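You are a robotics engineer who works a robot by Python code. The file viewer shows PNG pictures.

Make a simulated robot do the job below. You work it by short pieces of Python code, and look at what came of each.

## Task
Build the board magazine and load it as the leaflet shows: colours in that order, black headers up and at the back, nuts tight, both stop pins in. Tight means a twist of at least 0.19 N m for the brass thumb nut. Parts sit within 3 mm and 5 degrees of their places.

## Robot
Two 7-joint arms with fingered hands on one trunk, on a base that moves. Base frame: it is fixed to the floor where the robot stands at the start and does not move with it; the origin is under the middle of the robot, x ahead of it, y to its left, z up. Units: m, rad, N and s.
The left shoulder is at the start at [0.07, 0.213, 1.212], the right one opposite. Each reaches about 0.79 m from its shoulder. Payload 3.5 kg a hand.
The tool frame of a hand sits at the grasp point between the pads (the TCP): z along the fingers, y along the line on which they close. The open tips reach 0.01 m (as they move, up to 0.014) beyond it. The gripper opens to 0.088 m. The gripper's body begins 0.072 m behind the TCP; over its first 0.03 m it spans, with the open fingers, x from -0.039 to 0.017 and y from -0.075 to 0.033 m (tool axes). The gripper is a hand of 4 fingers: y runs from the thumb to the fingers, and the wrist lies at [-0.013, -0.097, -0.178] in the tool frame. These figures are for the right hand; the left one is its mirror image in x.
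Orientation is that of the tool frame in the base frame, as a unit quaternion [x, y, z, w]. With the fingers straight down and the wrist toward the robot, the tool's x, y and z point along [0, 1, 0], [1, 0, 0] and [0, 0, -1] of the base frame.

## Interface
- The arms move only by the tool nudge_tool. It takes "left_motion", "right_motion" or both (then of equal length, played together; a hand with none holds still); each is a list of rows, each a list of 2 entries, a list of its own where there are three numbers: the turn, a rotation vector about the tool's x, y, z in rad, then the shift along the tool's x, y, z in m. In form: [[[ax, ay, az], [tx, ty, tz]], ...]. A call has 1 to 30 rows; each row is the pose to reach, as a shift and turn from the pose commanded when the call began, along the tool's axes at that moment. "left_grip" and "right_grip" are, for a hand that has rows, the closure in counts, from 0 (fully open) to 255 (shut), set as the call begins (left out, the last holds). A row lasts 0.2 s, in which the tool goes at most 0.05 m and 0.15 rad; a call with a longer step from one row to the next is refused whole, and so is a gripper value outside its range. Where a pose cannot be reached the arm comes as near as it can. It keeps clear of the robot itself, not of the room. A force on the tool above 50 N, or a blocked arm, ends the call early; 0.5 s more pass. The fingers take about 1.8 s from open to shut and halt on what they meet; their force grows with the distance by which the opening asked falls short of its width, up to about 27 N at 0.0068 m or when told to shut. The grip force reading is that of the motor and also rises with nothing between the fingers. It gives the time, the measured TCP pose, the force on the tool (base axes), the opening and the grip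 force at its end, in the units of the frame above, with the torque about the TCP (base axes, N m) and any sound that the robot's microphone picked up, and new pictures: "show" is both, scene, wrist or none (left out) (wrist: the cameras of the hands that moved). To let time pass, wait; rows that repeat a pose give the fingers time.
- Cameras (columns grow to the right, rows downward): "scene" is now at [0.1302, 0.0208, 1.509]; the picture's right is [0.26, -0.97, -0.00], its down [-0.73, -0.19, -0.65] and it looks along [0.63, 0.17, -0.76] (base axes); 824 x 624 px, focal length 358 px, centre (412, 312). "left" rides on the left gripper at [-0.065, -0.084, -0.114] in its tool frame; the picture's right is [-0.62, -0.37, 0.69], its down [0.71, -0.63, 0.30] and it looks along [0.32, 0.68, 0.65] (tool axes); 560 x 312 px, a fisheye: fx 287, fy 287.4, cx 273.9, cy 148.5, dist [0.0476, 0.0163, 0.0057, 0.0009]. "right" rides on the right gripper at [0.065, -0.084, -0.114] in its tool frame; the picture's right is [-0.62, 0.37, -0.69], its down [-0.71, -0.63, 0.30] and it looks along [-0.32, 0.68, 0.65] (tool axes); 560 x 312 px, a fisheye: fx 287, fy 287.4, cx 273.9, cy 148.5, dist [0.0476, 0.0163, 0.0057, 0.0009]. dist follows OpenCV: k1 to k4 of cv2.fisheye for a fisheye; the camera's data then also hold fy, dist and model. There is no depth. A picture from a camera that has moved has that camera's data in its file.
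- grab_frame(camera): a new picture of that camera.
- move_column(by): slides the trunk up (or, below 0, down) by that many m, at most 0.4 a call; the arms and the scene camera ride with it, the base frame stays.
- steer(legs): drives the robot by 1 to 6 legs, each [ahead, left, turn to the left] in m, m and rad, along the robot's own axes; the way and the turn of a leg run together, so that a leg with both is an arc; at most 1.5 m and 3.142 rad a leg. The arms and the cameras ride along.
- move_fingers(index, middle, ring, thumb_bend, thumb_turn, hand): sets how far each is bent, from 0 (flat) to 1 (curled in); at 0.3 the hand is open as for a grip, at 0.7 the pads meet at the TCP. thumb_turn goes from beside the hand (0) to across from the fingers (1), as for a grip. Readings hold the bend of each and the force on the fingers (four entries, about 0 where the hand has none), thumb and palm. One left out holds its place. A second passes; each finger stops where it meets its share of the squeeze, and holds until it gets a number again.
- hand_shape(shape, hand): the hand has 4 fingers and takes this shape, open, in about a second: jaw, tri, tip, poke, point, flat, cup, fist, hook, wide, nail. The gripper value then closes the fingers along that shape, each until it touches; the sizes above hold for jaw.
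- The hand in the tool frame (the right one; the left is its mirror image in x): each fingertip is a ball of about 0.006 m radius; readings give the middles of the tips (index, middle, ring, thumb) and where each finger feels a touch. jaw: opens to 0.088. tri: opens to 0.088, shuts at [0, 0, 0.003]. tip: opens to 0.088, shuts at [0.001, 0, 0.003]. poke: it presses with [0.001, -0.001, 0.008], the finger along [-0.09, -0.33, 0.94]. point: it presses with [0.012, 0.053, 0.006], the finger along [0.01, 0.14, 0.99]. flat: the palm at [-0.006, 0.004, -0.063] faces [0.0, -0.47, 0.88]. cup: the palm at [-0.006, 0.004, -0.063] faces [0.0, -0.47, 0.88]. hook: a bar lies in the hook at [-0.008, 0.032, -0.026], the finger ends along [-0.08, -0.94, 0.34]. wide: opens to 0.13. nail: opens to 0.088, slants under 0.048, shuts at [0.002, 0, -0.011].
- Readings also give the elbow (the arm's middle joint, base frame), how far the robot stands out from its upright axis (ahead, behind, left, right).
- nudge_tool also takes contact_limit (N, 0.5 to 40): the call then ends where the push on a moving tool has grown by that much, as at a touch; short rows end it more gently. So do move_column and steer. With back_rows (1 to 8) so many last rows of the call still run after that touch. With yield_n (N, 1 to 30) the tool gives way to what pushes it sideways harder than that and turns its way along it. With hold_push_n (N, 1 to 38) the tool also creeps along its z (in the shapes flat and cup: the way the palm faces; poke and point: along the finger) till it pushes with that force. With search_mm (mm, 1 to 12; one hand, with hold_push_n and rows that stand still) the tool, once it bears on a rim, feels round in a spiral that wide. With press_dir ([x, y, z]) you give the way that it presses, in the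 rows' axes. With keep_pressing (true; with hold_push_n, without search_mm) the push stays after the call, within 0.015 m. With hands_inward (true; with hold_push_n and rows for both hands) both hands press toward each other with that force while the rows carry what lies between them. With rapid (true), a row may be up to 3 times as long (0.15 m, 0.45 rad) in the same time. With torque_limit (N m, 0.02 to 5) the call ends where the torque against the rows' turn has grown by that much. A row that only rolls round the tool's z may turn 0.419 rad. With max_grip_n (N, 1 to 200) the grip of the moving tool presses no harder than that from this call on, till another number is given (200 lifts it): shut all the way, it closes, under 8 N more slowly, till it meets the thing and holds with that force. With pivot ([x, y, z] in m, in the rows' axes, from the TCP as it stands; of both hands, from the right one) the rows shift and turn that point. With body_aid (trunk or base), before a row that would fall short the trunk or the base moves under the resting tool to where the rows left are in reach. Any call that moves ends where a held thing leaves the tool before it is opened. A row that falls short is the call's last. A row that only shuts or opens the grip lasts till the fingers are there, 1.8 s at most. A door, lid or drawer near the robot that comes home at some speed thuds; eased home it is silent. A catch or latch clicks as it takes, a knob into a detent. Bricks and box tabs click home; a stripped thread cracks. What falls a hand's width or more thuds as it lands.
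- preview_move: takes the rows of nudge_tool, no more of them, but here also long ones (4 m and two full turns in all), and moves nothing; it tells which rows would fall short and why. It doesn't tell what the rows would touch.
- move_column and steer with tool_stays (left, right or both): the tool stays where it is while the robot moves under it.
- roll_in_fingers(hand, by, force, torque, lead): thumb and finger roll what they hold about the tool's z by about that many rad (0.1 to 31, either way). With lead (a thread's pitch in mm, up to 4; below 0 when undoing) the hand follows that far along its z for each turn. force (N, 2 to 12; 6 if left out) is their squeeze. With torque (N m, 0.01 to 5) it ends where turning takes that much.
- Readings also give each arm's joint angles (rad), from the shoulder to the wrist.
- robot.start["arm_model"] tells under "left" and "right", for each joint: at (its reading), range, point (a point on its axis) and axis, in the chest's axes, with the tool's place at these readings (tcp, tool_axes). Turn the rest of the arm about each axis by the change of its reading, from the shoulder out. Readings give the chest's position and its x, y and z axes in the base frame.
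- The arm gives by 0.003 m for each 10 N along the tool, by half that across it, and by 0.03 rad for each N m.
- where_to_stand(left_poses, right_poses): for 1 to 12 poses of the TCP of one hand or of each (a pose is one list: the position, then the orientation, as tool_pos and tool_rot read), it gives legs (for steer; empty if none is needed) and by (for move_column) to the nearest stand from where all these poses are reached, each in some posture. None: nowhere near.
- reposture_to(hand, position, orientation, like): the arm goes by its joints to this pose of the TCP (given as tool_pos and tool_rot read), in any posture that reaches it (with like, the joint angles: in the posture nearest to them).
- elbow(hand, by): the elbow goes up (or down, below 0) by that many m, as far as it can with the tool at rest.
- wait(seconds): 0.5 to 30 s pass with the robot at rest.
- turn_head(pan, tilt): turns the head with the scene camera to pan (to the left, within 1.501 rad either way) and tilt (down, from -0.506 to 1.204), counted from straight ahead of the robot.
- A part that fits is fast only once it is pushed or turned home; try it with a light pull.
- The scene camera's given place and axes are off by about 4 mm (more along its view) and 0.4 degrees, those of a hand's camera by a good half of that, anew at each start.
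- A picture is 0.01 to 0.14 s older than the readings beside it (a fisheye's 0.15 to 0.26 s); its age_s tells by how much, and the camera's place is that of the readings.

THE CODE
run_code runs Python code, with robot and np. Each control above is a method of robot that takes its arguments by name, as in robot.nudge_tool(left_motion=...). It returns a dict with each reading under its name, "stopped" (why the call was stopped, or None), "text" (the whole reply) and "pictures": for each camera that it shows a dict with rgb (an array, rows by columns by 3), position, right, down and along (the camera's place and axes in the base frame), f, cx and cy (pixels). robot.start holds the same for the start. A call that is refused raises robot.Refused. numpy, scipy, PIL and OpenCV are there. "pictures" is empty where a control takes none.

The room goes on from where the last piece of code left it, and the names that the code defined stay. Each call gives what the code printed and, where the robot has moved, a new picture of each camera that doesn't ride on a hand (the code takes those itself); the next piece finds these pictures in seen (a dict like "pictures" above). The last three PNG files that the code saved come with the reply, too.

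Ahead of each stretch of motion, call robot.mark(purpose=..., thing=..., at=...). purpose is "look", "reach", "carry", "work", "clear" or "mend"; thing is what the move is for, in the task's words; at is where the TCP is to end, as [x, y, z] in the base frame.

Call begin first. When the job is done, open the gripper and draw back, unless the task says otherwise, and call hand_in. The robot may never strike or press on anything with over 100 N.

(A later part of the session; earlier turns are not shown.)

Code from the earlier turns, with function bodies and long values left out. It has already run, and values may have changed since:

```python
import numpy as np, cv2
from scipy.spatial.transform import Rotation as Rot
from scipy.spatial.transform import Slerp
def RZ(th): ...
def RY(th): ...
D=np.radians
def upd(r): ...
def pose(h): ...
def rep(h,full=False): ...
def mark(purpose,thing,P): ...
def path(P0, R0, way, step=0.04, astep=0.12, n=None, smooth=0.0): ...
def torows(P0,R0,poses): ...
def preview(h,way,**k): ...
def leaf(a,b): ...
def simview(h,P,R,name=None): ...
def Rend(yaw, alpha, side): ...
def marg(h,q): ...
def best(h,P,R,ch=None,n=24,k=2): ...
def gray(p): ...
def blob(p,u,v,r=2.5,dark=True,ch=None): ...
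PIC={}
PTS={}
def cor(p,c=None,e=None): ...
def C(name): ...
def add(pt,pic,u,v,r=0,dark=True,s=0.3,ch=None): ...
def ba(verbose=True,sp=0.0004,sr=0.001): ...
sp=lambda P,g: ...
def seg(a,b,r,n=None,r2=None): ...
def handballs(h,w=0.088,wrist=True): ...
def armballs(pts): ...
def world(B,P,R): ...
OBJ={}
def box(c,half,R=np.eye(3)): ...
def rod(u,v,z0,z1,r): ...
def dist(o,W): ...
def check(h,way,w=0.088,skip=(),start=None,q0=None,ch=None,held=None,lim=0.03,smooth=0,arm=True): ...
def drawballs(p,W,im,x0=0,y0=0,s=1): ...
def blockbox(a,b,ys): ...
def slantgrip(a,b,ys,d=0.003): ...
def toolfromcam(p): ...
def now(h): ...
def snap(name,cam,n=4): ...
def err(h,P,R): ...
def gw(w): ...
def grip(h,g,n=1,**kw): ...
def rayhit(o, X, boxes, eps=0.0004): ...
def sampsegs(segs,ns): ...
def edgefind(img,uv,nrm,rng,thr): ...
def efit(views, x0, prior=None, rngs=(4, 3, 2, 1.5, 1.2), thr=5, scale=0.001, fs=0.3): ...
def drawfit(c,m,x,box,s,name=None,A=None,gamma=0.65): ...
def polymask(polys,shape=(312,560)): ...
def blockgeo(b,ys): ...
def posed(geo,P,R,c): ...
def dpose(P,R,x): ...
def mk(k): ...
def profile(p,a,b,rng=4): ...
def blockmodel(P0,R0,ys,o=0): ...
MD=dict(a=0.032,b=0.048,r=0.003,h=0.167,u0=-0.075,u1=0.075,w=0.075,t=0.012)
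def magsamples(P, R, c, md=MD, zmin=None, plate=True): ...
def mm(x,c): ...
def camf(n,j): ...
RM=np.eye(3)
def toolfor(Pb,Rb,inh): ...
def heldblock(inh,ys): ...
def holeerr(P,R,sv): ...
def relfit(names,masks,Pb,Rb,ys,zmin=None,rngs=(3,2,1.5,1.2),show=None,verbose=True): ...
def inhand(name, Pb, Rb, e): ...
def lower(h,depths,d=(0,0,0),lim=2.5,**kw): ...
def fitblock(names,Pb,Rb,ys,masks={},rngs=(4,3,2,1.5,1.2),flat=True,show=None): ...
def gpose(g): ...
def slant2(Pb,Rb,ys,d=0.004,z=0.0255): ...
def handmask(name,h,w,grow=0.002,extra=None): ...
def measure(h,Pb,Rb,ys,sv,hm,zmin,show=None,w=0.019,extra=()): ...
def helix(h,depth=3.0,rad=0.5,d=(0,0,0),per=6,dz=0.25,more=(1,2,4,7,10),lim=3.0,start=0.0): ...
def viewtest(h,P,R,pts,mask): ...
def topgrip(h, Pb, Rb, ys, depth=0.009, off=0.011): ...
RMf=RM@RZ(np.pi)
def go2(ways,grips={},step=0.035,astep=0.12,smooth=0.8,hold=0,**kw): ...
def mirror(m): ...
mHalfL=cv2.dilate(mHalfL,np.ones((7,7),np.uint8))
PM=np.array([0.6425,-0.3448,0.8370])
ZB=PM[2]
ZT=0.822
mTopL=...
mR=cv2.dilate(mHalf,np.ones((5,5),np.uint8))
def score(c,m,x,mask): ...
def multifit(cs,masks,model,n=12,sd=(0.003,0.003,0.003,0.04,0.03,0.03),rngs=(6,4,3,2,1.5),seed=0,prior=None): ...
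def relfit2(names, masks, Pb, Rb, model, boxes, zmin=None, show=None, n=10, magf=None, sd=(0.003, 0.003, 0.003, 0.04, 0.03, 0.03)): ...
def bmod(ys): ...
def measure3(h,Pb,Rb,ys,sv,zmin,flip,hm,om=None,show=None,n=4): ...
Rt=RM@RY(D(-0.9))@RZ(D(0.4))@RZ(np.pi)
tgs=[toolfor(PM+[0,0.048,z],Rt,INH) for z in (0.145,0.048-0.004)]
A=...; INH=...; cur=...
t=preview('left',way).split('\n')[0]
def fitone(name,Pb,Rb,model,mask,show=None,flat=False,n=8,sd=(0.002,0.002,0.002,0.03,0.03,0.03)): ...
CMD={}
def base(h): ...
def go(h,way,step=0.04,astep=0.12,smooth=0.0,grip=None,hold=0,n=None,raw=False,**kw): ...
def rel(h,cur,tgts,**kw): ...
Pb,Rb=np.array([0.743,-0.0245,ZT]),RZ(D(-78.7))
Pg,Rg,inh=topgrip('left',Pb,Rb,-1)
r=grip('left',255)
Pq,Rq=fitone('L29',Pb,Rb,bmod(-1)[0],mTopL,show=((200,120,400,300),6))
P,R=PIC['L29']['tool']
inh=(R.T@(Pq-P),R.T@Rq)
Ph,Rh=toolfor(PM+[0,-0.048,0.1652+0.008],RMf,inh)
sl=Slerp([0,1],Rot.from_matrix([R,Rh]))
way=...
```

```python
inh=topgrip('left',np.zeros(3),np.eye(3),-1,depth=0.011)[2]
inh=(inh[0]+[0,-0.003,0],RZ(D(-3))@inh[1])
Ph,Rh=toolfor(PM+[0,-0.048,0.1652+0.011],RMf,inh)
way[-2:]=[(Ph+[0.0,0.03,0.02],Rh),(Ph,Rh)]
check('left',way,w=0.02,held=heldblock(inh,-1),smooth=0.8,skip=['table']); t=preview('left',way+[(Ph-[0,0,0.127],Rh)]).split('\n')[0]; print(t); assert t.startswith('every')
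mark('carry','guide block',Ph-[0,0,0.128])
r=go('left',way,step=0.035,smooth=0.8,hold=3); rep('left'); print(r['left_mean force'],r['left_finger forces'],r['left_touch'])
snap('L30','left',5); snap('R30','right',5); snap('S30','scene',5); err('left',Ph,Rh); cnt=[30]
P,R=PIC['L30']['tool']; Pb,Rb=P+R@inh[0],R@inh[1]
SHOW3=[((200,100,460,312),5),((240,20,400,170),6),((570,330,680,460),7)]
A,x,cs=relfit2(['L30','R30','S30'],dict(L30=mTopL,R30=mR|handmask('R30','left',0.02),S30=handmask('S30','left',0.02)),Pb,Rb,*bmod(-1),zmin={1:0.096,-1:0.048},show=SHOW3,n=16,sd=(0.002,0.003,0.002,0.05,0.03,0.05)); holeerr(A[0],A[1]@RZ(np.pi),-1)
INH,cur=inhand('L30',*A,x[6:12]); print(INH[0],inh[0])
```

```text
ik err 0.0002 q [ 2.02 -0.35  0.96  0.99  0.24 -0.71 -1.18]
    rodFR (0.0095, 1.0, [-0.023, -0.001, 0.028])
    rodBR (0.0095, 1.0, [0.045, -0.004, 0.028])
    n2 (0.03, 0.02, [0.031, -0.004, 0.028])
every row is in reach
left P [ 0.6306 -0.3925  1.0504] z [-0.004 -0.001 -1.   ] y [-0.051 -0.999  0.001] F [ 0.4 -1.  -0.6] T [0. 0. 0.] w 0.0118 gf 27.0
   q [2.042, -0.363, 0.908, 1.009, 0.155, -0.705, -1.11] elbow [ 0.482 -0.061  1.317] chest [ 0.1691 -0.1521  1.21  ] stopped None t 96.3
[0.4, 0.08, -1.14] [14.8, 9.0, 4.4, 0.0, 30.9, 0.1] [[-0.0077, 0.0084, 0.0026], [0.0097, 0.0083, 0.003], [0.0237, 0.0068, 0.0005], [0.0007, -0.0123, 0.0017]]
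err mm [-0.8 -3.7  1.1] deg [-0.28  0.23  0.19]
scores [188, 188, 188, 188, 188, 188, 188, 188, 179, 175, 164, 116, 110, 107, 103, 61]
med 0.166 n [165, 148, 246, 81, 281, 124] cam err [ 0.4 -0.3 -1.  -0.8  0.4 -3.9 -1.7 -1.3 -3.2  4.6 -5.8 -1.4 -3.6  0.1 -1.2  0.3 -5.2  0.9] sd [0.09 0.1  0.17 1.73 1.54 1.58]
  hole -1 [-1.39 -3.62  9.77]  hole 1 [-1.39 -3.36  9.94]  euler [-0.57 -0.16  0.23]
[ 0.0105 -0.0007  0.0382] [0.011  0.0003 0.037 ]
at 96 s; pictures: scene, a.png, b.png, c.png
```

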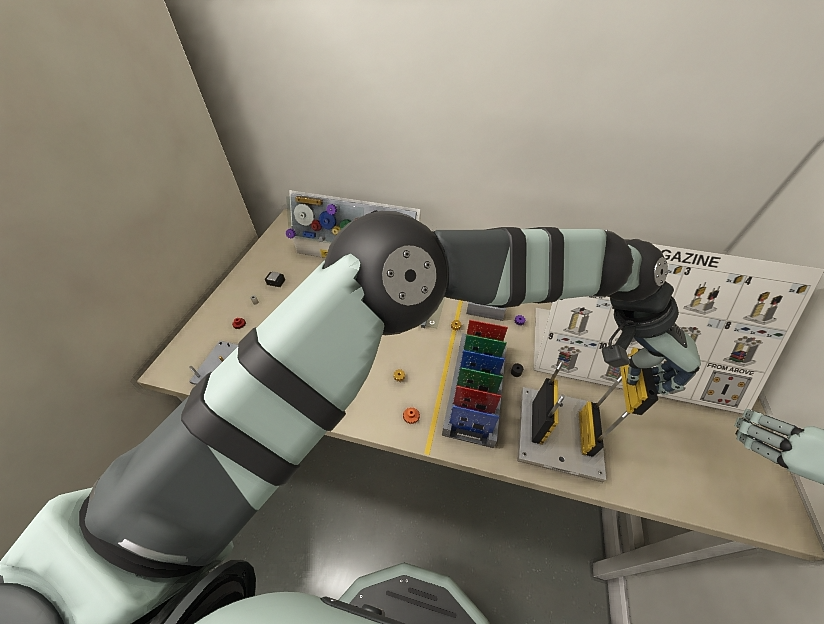

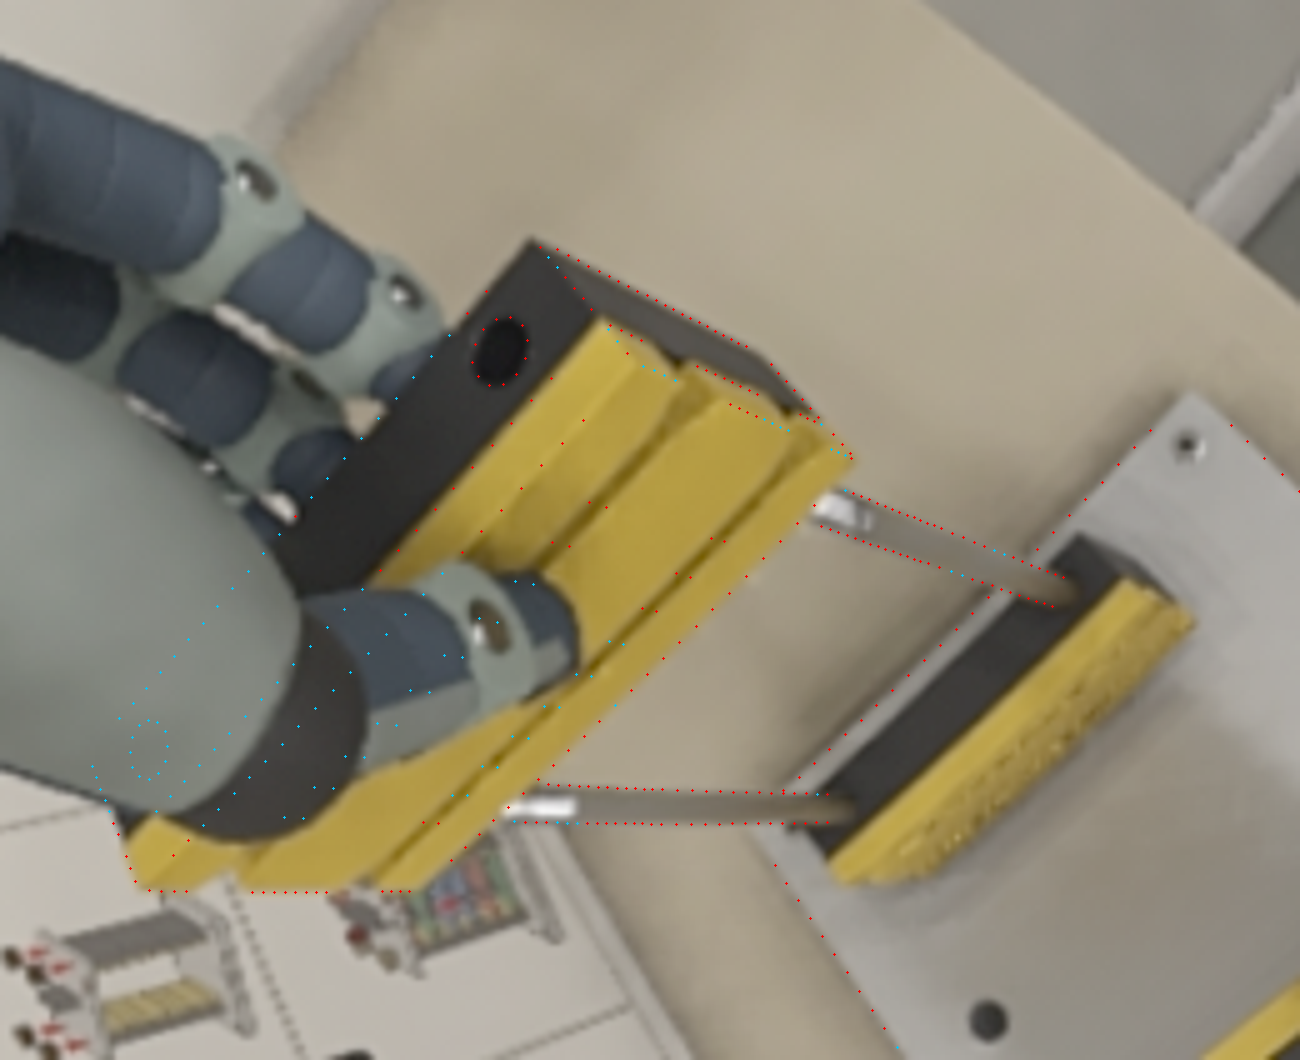

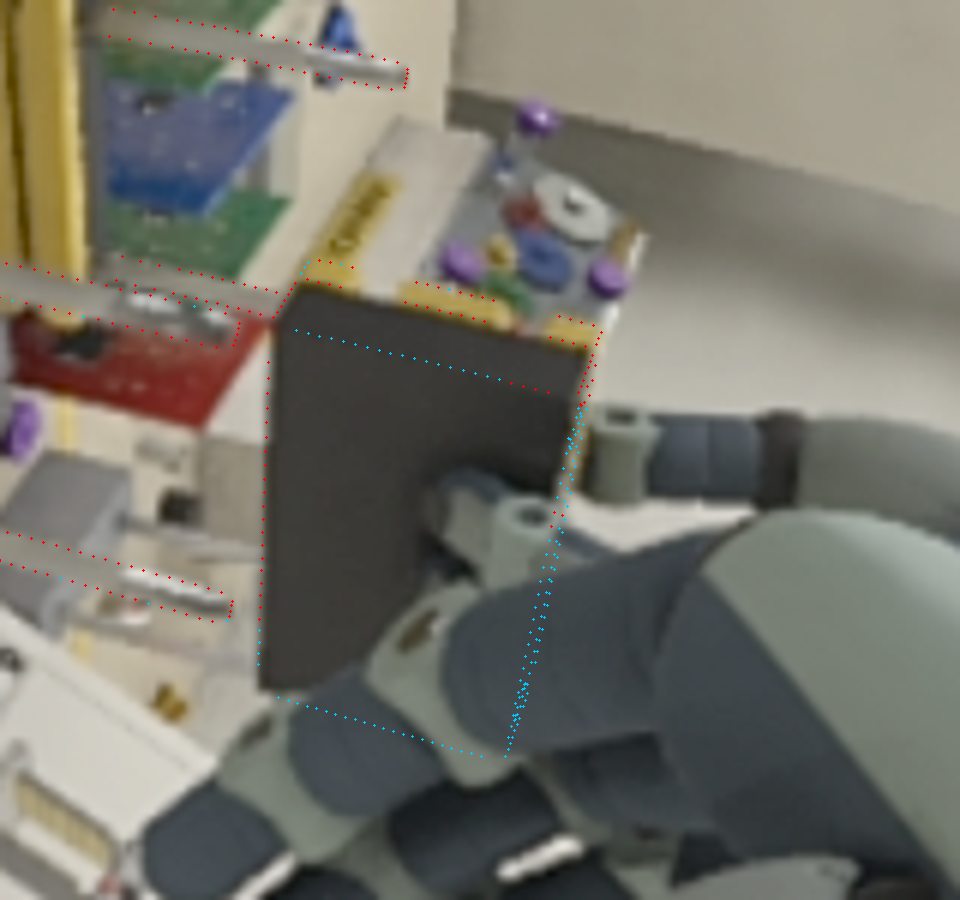

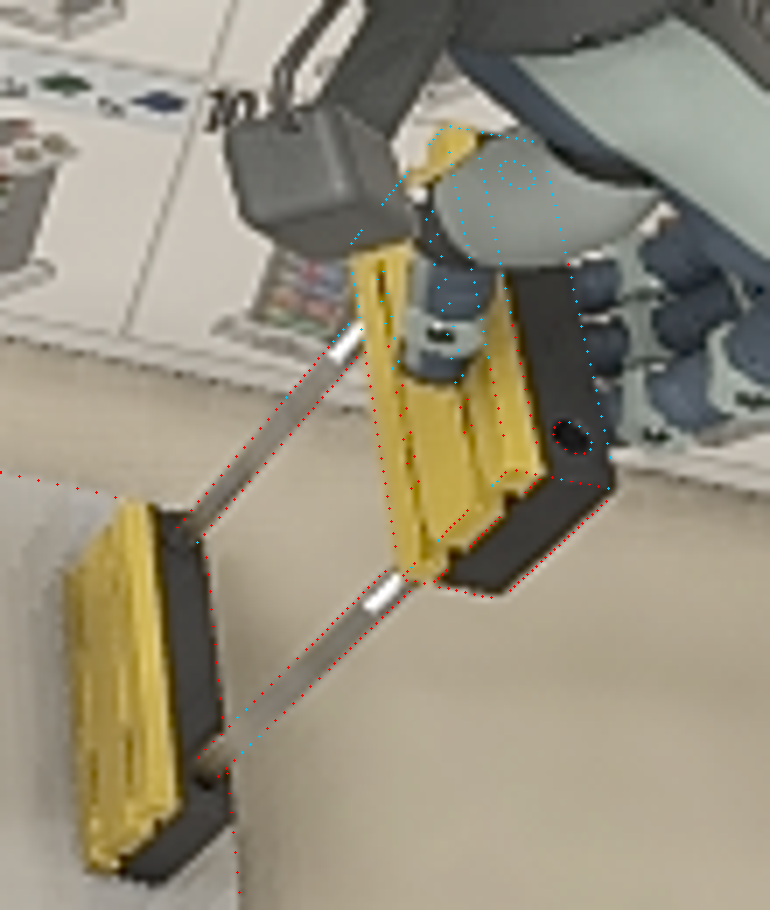

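```python
Pt,Rt=PM+[0,-0.048,MD['h']+0.0022],RMf
tg=toolfor(Pt,Rt,INH); print(tg[0]-cur[0], base('left')[0]-pose('left')[0])
r=rel('left',cur,[tg],n=3,hold=3); rep('left')
ZM={1:0.096,-1:0.048}
INH,cur,A=measure3('left',Pt,Rt,-1,-1,ZM,1,mTopL,mR)
```

```text
[ 0.0015  0.0032 -0.0076] [ 0.0006  0.0026 -0.0007]
left P [ 0.6323 -0.3934  1.0411] z [-0.01  0.01 -1.  ] y [-0.057 -0.998 -0.01 ] F [ 0.3  0.1 -0.4] T [0.   0.04 0.02] w 0.0119 gf 26.5
   q [2.023, -0.377, 0.89, 0.983, 0.152, -0.721, -1.119] elbow [ 0.481 -0.069  1.313] chest [ 0.1689 -0.1518  1.2106] stopped None t 97.6
scores [262, 262, 262, 262]
med 0.132 n [158, 148, 222, 84, 256, 122] cam err [ 2.3 -0.5 -1.1  0.4 -0.1 -1.3 -1.   1.  -3.6  0.5 -4.   0.1 -0.6  2.  -1.3 -2.6 -1.2 -0.1] sd [0.08 0.08 0.2  1.77 1.47 1.45]
  hole -1 [-0.48 -1.7   2.43]  hole 1 [-0.49 -2.61  1.88]  euler [-0.03  0.49 -0.81]
at 98 s; pictures: scene
```

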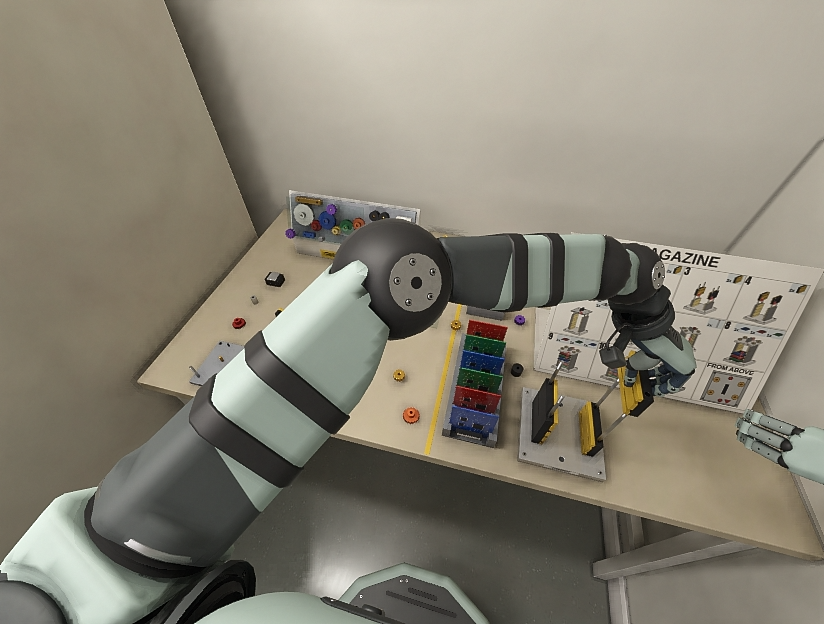

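```python
Pt,Rt=PM+[0,-0.048,MD['h']+0.0015],RMf
tg=toolfor(Pt,Rt,INH); print(tg[0]-cur[0])
r=rel('left',cur,[tg],n=1,hold=3); rep('left')
INH,cur,A=measure3('left',Pt,Rt,-1,-1,ZM,1,mTopL,mR,n=2)
```

```text
[ 0.0002  0.002  -0.0007]
left P [ 0.6323 -0.3911  1.0416] z [-0.002  0.011 -1.   ] y [-0.039 -0.999 -0.01 ] F [-0.5 -0.3 -1. ] T [ 0.02  0.02 -0.02] w 0.0117 gf 26.8
   q [2.033, -0.363, 0.894, 1.016, 0.155, -0.688, -1.11] elbow [ 0.484 -0.066  1.312] chest [ 0.1689 -0.1518  1.2106] stopped None t 99.3
scores [264, 264]
med 0.134 n [151, 153, 219, 80, 255, 119] cam err [ 0.5  0.2 -0.7 -1.   0.6 -0.  -0.9  1.  -3.7  1.7 -3.6  0.1  0.4  2.7 -1.3 -3.8  0.1 -0.2] sd [0.08 0.08 0.22 1.66 1.52 1.47]
  hole -1 [-0.64 -0.43  1.98]  hole 1 [-0.65 -0.36  1.36]  euler [-0.42  0.56  0.06]
at 99 s; pictures: scene
```

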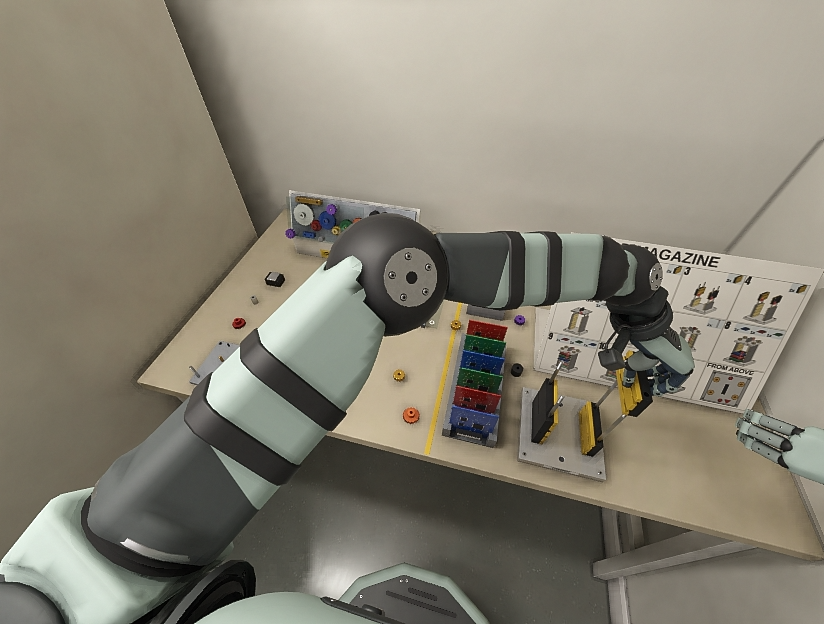

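```python
mv=helix('left',d=(0.0006,0.0004,0),rad=0.6,start=0.3,depth=3.5)
INH,cur,A=measure3('left',PM+[0,-0.048,MD['h']+0.0017+mv[2]],Rt,-1,-1,ZM,1,mTopL,mR,n=3)
```

```text
left P [ 0.6325 -0.3907  1.0393] z [-0.002  0.011 -1.   ] y [-0.039 -0.999 -0.01 ] F [-0.1  0.4 -1.1] T [0.   0.01 0.02] w 0.012 gf 27.2
   q [2.03, -0.361, 0.89, 1.018, 0.152, -0.686, -1.112] elbow [ 0.483 -0.065  1.314] chest [ 0.1687 -0.1518  1.2106] stopped stopped in row 13 (left hand): the force on the tool changed by as much as was asked; the commanded pose now lies on the row's line, as far along as the tool got t 102.3
moved [ 0.5407  1.1693 -2.1363]
scores [265, 265, 265]
med 0.136 n [152, 146, 218, 83, 263, 118] cam err [ 0.5  0.2 -0.4  0.7  0.2 -1.6 -0.6  0.6 -2.8  0.7 -2.   1.1  0.   1.3 -1.3 -1.6 -0.6  0.1] sd [0.08 0.08 0.2  1.67 1.47 1.55]
  hole -1 [ 0.99 -0.45 -0.39]  hole 1 [0.89 2.8  1.07]  euler [-1.08 -1.3   2.91]
at 102 s; pictures: scene
```

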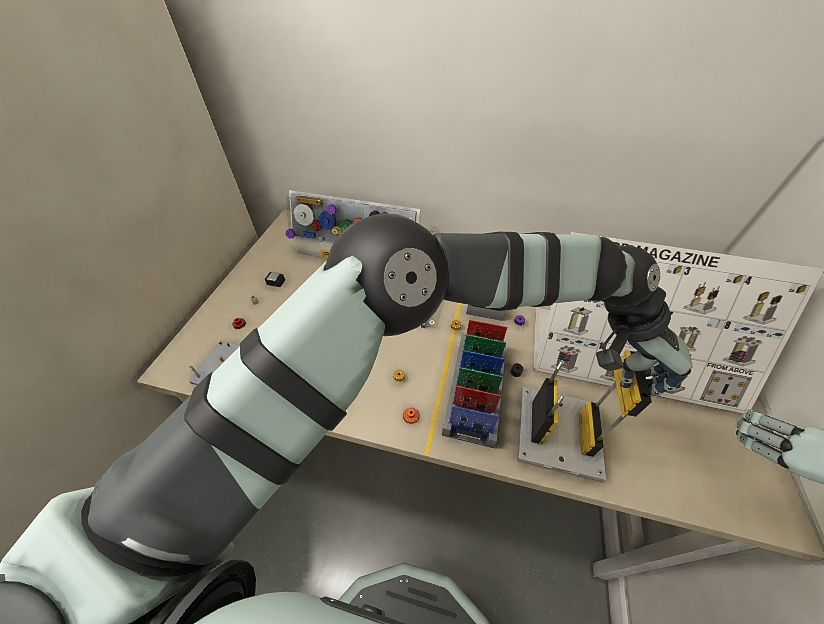

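```python
Pt,Rt=PM+[0,-0.048,MD['h']+0.0012],RM@RY(D(-0.6))@RZ(np.pi)
tg=toolfor(Pt,Rt,INH); print(tg[0]-cur[0])
r=rel('left',cur,[tg],n=2,hold=3); rep('left')
INH,cur,A=measure3('left',Pt,Rt,-1,-1,ZM,1,mTopL,mR,n=2)
```

```text
[-0.0005 -0.0014  0.001 ]
left P [ 0.6333 -0.3922  1.0404] z [-0.009  0.025 -1.   ] y [-0.092 -0.996 -0.024] F [-0.3  0.2 -0.9] T [-0.   -0.01 -0.03] w 0.012 gf 26.8
   q [1.988, -0.382, 0.939, 0.93, 0.251, -0.761, -1.23] elbow [ 0.486 -0.072  1.303] chest [ 0.1683 -0.1515  1.2115] stopped None t 103.8
scores [259, 259]
med 0.129 n [178, 155, 217, 81, 269, 117] cam err [ 1.5 -1.   0.7 -2.1  0.7 -1.1 -0.9  0.7 -2.9  0.9 -1.9  0.4  0.1  0.7 -1.  -1.2 -0.2  1.1] sd [0.08 0.07 0.19 1.71 1.43 1.44]
  hole -1 [ 0.97 -0.43  1.28]  hole 1 [ 0.97 -0.01  1.58]  euler [-0.1  -0.27  0.38]
at 104 s; pictures: scene
```

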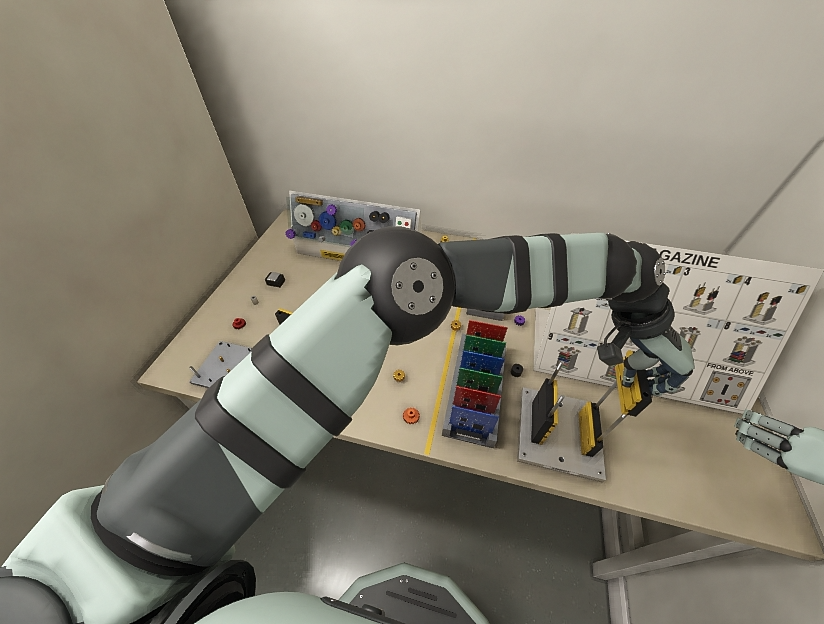

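```python
def settle(h,cur,tg,rad=1.0,n=7):
    P,R=pose(h); Pt_=P+R@(cur[1].T@(tg[0]-cur[0])); Rt_=R@cur[1].T@tg[1]; ps=[]
    for k in range(n):
        rr=rad*0.001*(1-k/(n-1)); a=2*np.pi*k/4.0; ps.append((Pt_+[rr*np.cos(a),rr*np.sin(a),0],Rt_))
    CMD.pop(h,None)
    return upd(robot.nudge_tool(**{h+'_motion':torows(P,R,ps+[ps[-1]])}))
Pt,Rt=PM+[0,-0.048,MD['h']+0.0013],RM@RY(D(-0.6))@RZ(np.pi)
tg=toolfor(Pt,Rt,INH); print(tg[0]-cur[0])
r=settle('left',cur,tg); rep('left')
INH,cur,A=measure3('left',Pt,Rt,-1,-1,ZM,1,mTopL,mR,n=2)
```

```text
[-0.0012  0.0002 -0.0002]
left P [ 0.6321 -0.3921  1.04  ] z [-0.01   0.029 -1.   ] y [-0.1   -0.995 -0.028] F [-0.3  0.1 -0.7] T [ 0.01 -0.   -0.02] w 0.012 gf 26.7
   q [1.976, -0.379, 0.984, 0.922, 0.319, -0.763, -1.288] elbow [ 0.487 -0.07   1.297] chest [ 0.1693 -0.1526  1.2092] stopped None t 105.4
scores [265, 265]
med 0.126 n [174, 155, 214, 83, 253, 123] cam err [ 1.3 -0.7 -0.4 -0.8  0.1 -2.5 -0.9  0.6 -2.5  0.7 -1.9  0.9 -0.1  2.3 -0.8 -2.7 -0.7 -0.8] sd [0.08 0.07 0.19 1.64 1.4  1.42]
  hole -1 [-0.88 -0.63  0.56]  hole 1 [-0.88 -0.88  0.73]  euler [ 0.   -0.15 -0.22]
at 105 s; pictures: scene
```

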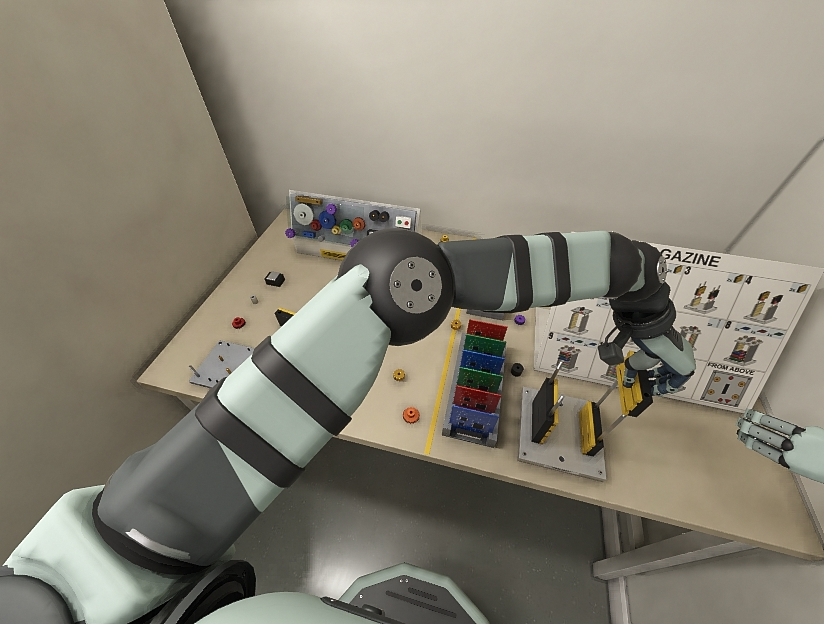

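```python
mv=helix('left',d=(0.0006,0.0006,0),rad=0.6,start=-0.4,depth=3.6,dz=0.2,per=5)
INH,cur,A=measure3('left',PM+[0,-0.048,MD['h']+0.0007+mv[2]],Rt,-1,-1,ZM,1,mTopL,mR,n=3)
```

```text
left P [ 0.6325 -0.3913  1.0269] z [-0.004  0.03  -1.   ] y [-0.096 -0.995 -0.029] F [-0.5  0.4 -0.1] T [-0.02  0.03  0.  ] w 0.0119 gf 26.7
   q [1.955, -0.382, 0.965, 0.93, 0.307, -0.733, -1.292] elbow [ 0.486 -0.069  1.292] chest [ 0.169  -0.1528  1.2092] stopped None t 110.5
moved [  1.8344   1.1494 -13.3639]
scores [263, 263, 263]
med 0.134 n [149, 155, 189, 78, 244, 114] cam err [ 0.4 -1.2  0.3  0.  -0.2 -2.1 -0.8  0.7 -4.1  2.4 -4.1  1.2  0.5  0.8  0.6 -0.2  0.7 -0.2] sd [0.09 0.07 0.2  1.65 1.45 1.44]
  hole -1 [  0.78  -0.9  -11.86]  hole 1 [  0.75   0.73 -12.38]  euler [-0.14  0.47  1.45]
at 110 s; pictures: scene
```

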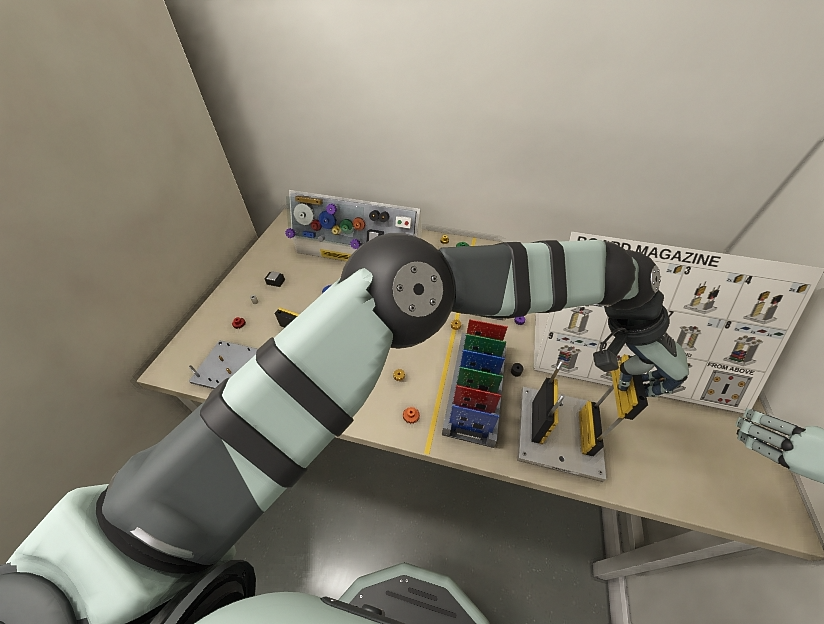

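```python
Rt=RM@RY(D(0.2))@RZ(D(1.0))@RZ(np.pi)
tgs=[toolfor(PM+[0.0003,-0.048,z],Rt,INH) for z in (0.141,0.048-0.004)]
print(tgs[0][0]-cur[0],tgs[1][0])
P,R=pose('left'); w_=[(P+(t[0]-cur[0]),t[1]@cur[1].T@R) for t in tgs]; t=preview('left',w_).split('\n')[0]; print(t); check('left',w_,w=0.02); assert t.startswith('every')
r=rel('left',cur,tgs,step=0.006,contact_limit=6); rep('left'); print(r['left_finger forces'])
INH,cur,A=measure3('left',PM+[0,-0.048,0.048+max(0,pose('left')[0][2]-0.923)],Rt,-1,-1,{1:0.1,-1:0.1},1,mTopL,mR,n=3,show=[((200,100,460,312),4),((120,0,340,130),6)])
print('bottom above base',A[0][2]-ZB)
```

```text
[-0.0006  0.0001 -0.0121] [ 0.6324 -0.3937  0.9189]
left hand would fall short: row 2 (row 2: joint 2 at its end (1 is at the shoulder); short by 0.036 m and 0.0 rad; the last pose is in reach with the trunk moved by -0.05 m; with body_aid the robot looks for a place from which the rows are in reach)
ik err 0.0128 q [ 1.6  -0.35  1.18  0.84  0.63 -0.47 -1.76]
    rodFR (0.0007, 1.0, [-0.004, 0.003, -0.083])
    rodBR (0.0013, 1.0, [0.025, -0.007, -0.089])
    colR (0.0264, 1.0, [-0.005, 0.016, 0.003])
    rodFL (0.0292, 1.0, [-0.067, -0.09, -0.12])
    rodBL (0.0297, 1.0, [0.013, -0.066, -0.137])
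Traceback (most recent call last):
  File "code75", line 5, in <module>
    P,R=pose('left'); w_=[(P+(t[0]-cur[0]),t[1]@cur[1].T@R) for t in tgs]; t=preview('left',w_).split('\n')[0]; print(t); check('left',w_,w=0.02); assert t.startswith('every')
                                                                                                                                                          ~~~~~~~~~~~~^^^^^^^^^
AssertionError
at 110 s; pictures: scene
```

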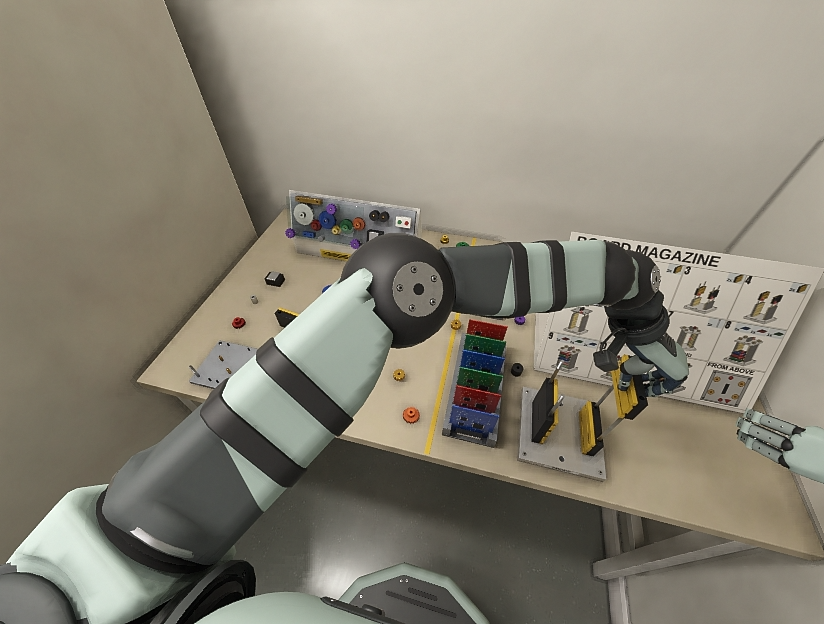

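```python
P,R=pose('right'); check('right',[(P-[0,0,0.11],R)],w=0.046,arm=False,lim=0.05)
r=upd(robot.move_column(by=-0.108,contact_limit=6)); rep('left'); rep('right'); print(r['left_finger forces']); CMD.clear()
INH,cur,A=measure3('left',PM+[0,-0.048,0.048+max(0,pose('left')[0][2]-0.923)],Rt,-1,-1,{1:0.1,-1:0.1},1,mTopL,mR,n=3,show=[((200,100,460,312),4),((180,0,400,130),6)])
print('bottom above base',A[0][2]-ZB)
```

```text
ik err 0 q [ 2.7   0.56 -0.94  2.08 -1.09 -0.32 -2.37]
left P [ 0.632  -0.3904  0.9214] z [-0.004  0.03  -1.   ] y [-0.096 -0.995 -0.029] F [ 1.2 -1.   0.1] T [-0.04 -0.03 -0.02] w 0.0117 gf 27.4
   q [1.946, -0.375, 1.002, 0.923, 0.363, -0.73, -1.335] elbow [ 0.488 -0.071  1.187] chest [ 0.1682 -0.1528  1.1027] stopped the force on the tool changed by as much as was asked; the commanded pose is now the measured one t 117.8
right P [ 0.5835 -0.5399  0.9425] z [ 0.698 -0.092 -0.711] y [0.131 0.991 0.   ] F [ 1.   0.4 -0.8] T [-0.01  0.01  0.01] w 0.0445 gf 0.1
   q [2.702, 0.562, -0.932, 2.08, -1.091, -0.318, -2.37] elbow [ 0.35  -0.541  1.313] chest [ 0.1682 -0.1528  1.1027] stopped the force on the tool changed by as much as was asked; the commanded pose is now the measured one t 117.8
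[14.9, 8.6, 4.5, 0.1, 29.1, 0.0]
scores [193, 193, 193]
med 0.157 n [49, 120, 92, 64, 125, 106] cam err [ 0.1 -0.6  0.2  1.3  0.9 -0.5 -1.  -0.1 -2.6  2.8 -7.8  0.6  0.7  0.6 -0.2 -0.2  0.2 -0.5] sd [0.09 0.12 0.19 2.75 2.19 1.86]
  hole -1 [   0.07    0.14 -116.73]  hole 1 [   0.07    0.19 -116.8 ]  euler [-0.27  0.06  0.04]
bottom above base 0.04843725708861235
at 118 s; pictures: scene, a.png, b.png
```

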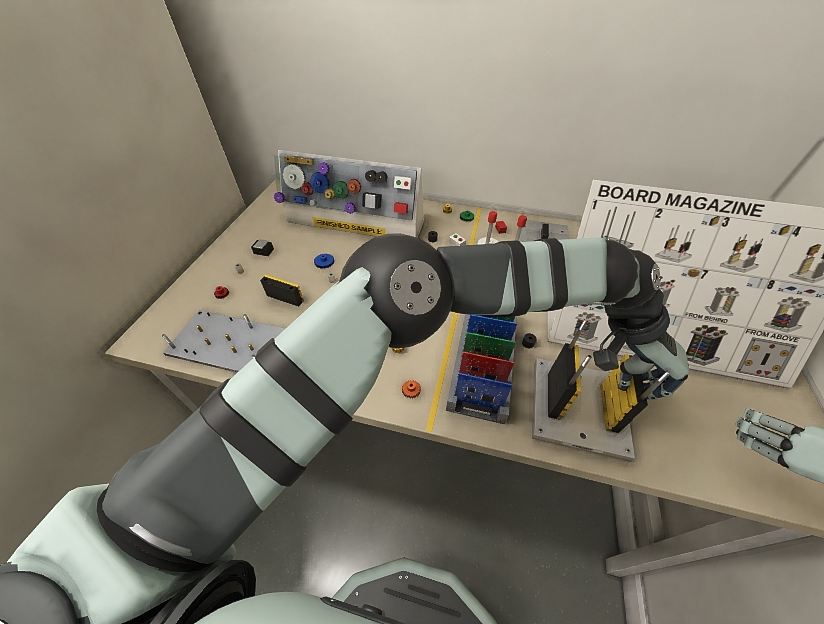

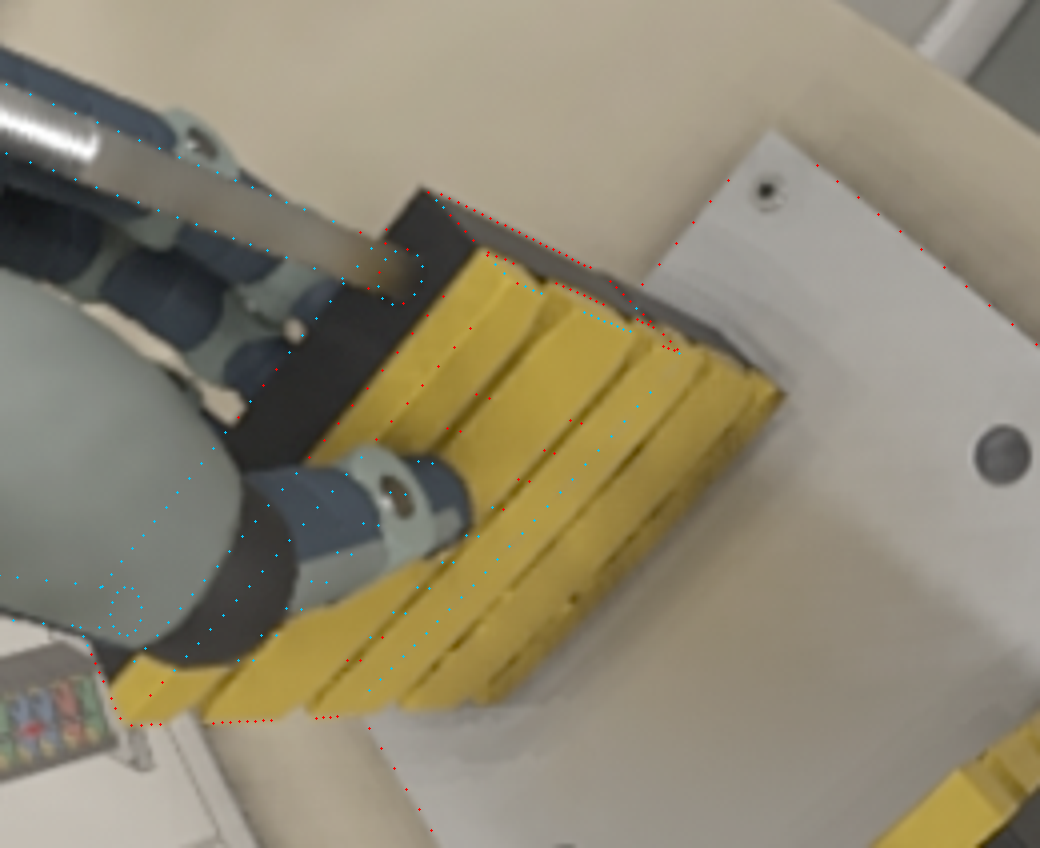

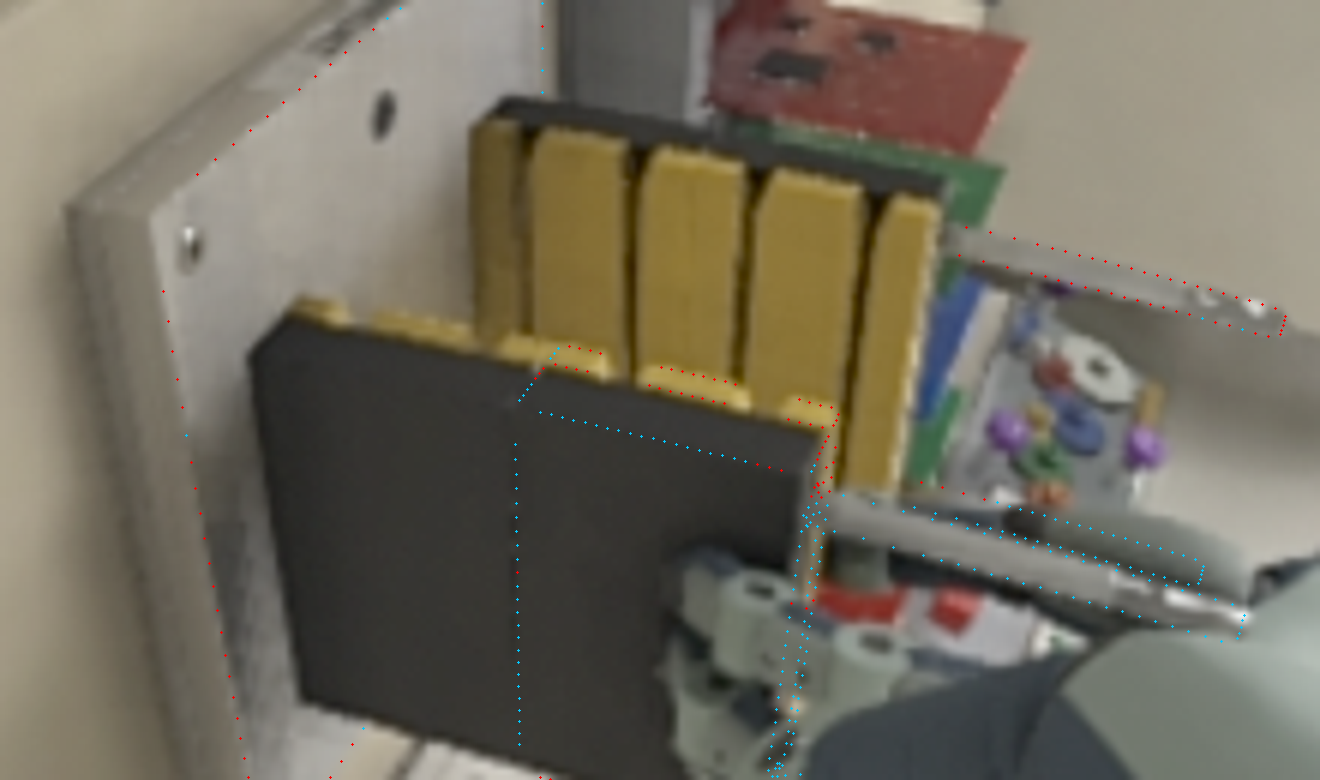

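```python
OBJ['colR']=box(PM+[0,-0.0448,0.048],[0.042,0.01,0.048])
a,b=PTS['g3a'],PTS['g3b']; Pb,Rb=gpose('3'); Pg,Rg,inh=topgrip('left',Pb,Rb,1); print(Pb,Pg)
P,R=now('left')
mark('clear','guide block',P+[0,0,0.11])
r=grip('left',gw(0.04))
r=upd(robot.move_column(by=0.11)); rep('left')
P,R=now('left'); sl=Slerp([0,1],Rot.from_matrix([R,Rg]))
way=[(P+[0,0.01,0.02],R),(np.array([0.66,-0.2,1.05]),sl(0.25).as_matrix()),(Pg+[-0.02,-0.05,0.11],sl(0.9).as_matrix()),(Pg+[0,0,0.045],Rg)]
check('left',way,w=0.046,smooth=0.6); t=preview('left',way).split('\n')[0]; print(t); assert t.startswith('every')
mark('reach','guide block',Pg)
r=go('left',way,smooth=0.6,step=0.04,hold=1,grip=gw(0.046)); rep('left'); err('left',*way[-1])
snap('L40','left',5)
Pq,Rq=fitone('L40',Pb,Rb,bmod(1)[0],mHalfL,show=((240,140,440,300),6),flat=True)
```

```text
[0.7465 0.2648 0.822 ] [0.7482 0.2535 0.861 ]
left P [ 0.6326 -0.3908  1.0302] z [-0.005  0.03  -1.   ] y [-0.096 -0.995 -0.029] F [ 0.2 -0.2  0.5] T [-0.01 -0.02  0.01] w 0.04 gf 0.2
   q [1.939, -0.379, 0.997, 0.918, 0.358, -0.73, -1.333] elbow [ 0.488 -0.073  1.295] chest [ 0.1696 -0.1524  1.2141] stopped None t 121.2
ik err 0.0014 q [ 1.81  1.04  0.84  1.37  0.45 -0.06 -1.28]
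every row is in reach
left P [0.7484 0.2537 0.903 ] z [-0.001 -0.003 -1.   ] y [ 0.99  -0.144 -0.   ] F [ 0.2  0.3 -0.4] T [ 0.04  0.03 -0.03] w 0.0449 gf 0.1
   q [1.913, 0.977, 0.62, 1.391, 0.321, -0.075, -1.168] elbow [0.415 0.295 1.254] chest [ 0.1692 -0.1487  1.2174] stopped None t 126.2
err mm [ 0.2  0.2 -3. ] deg [-0.16  0.04  0.13]
scores [104, 104, 104, 104, 104, 104, 48, 32]
fit [0.7475 0.2637 0.8216] [  0.04   0.16 -98.28]
at 126 s; pictures: scene, a.png
```

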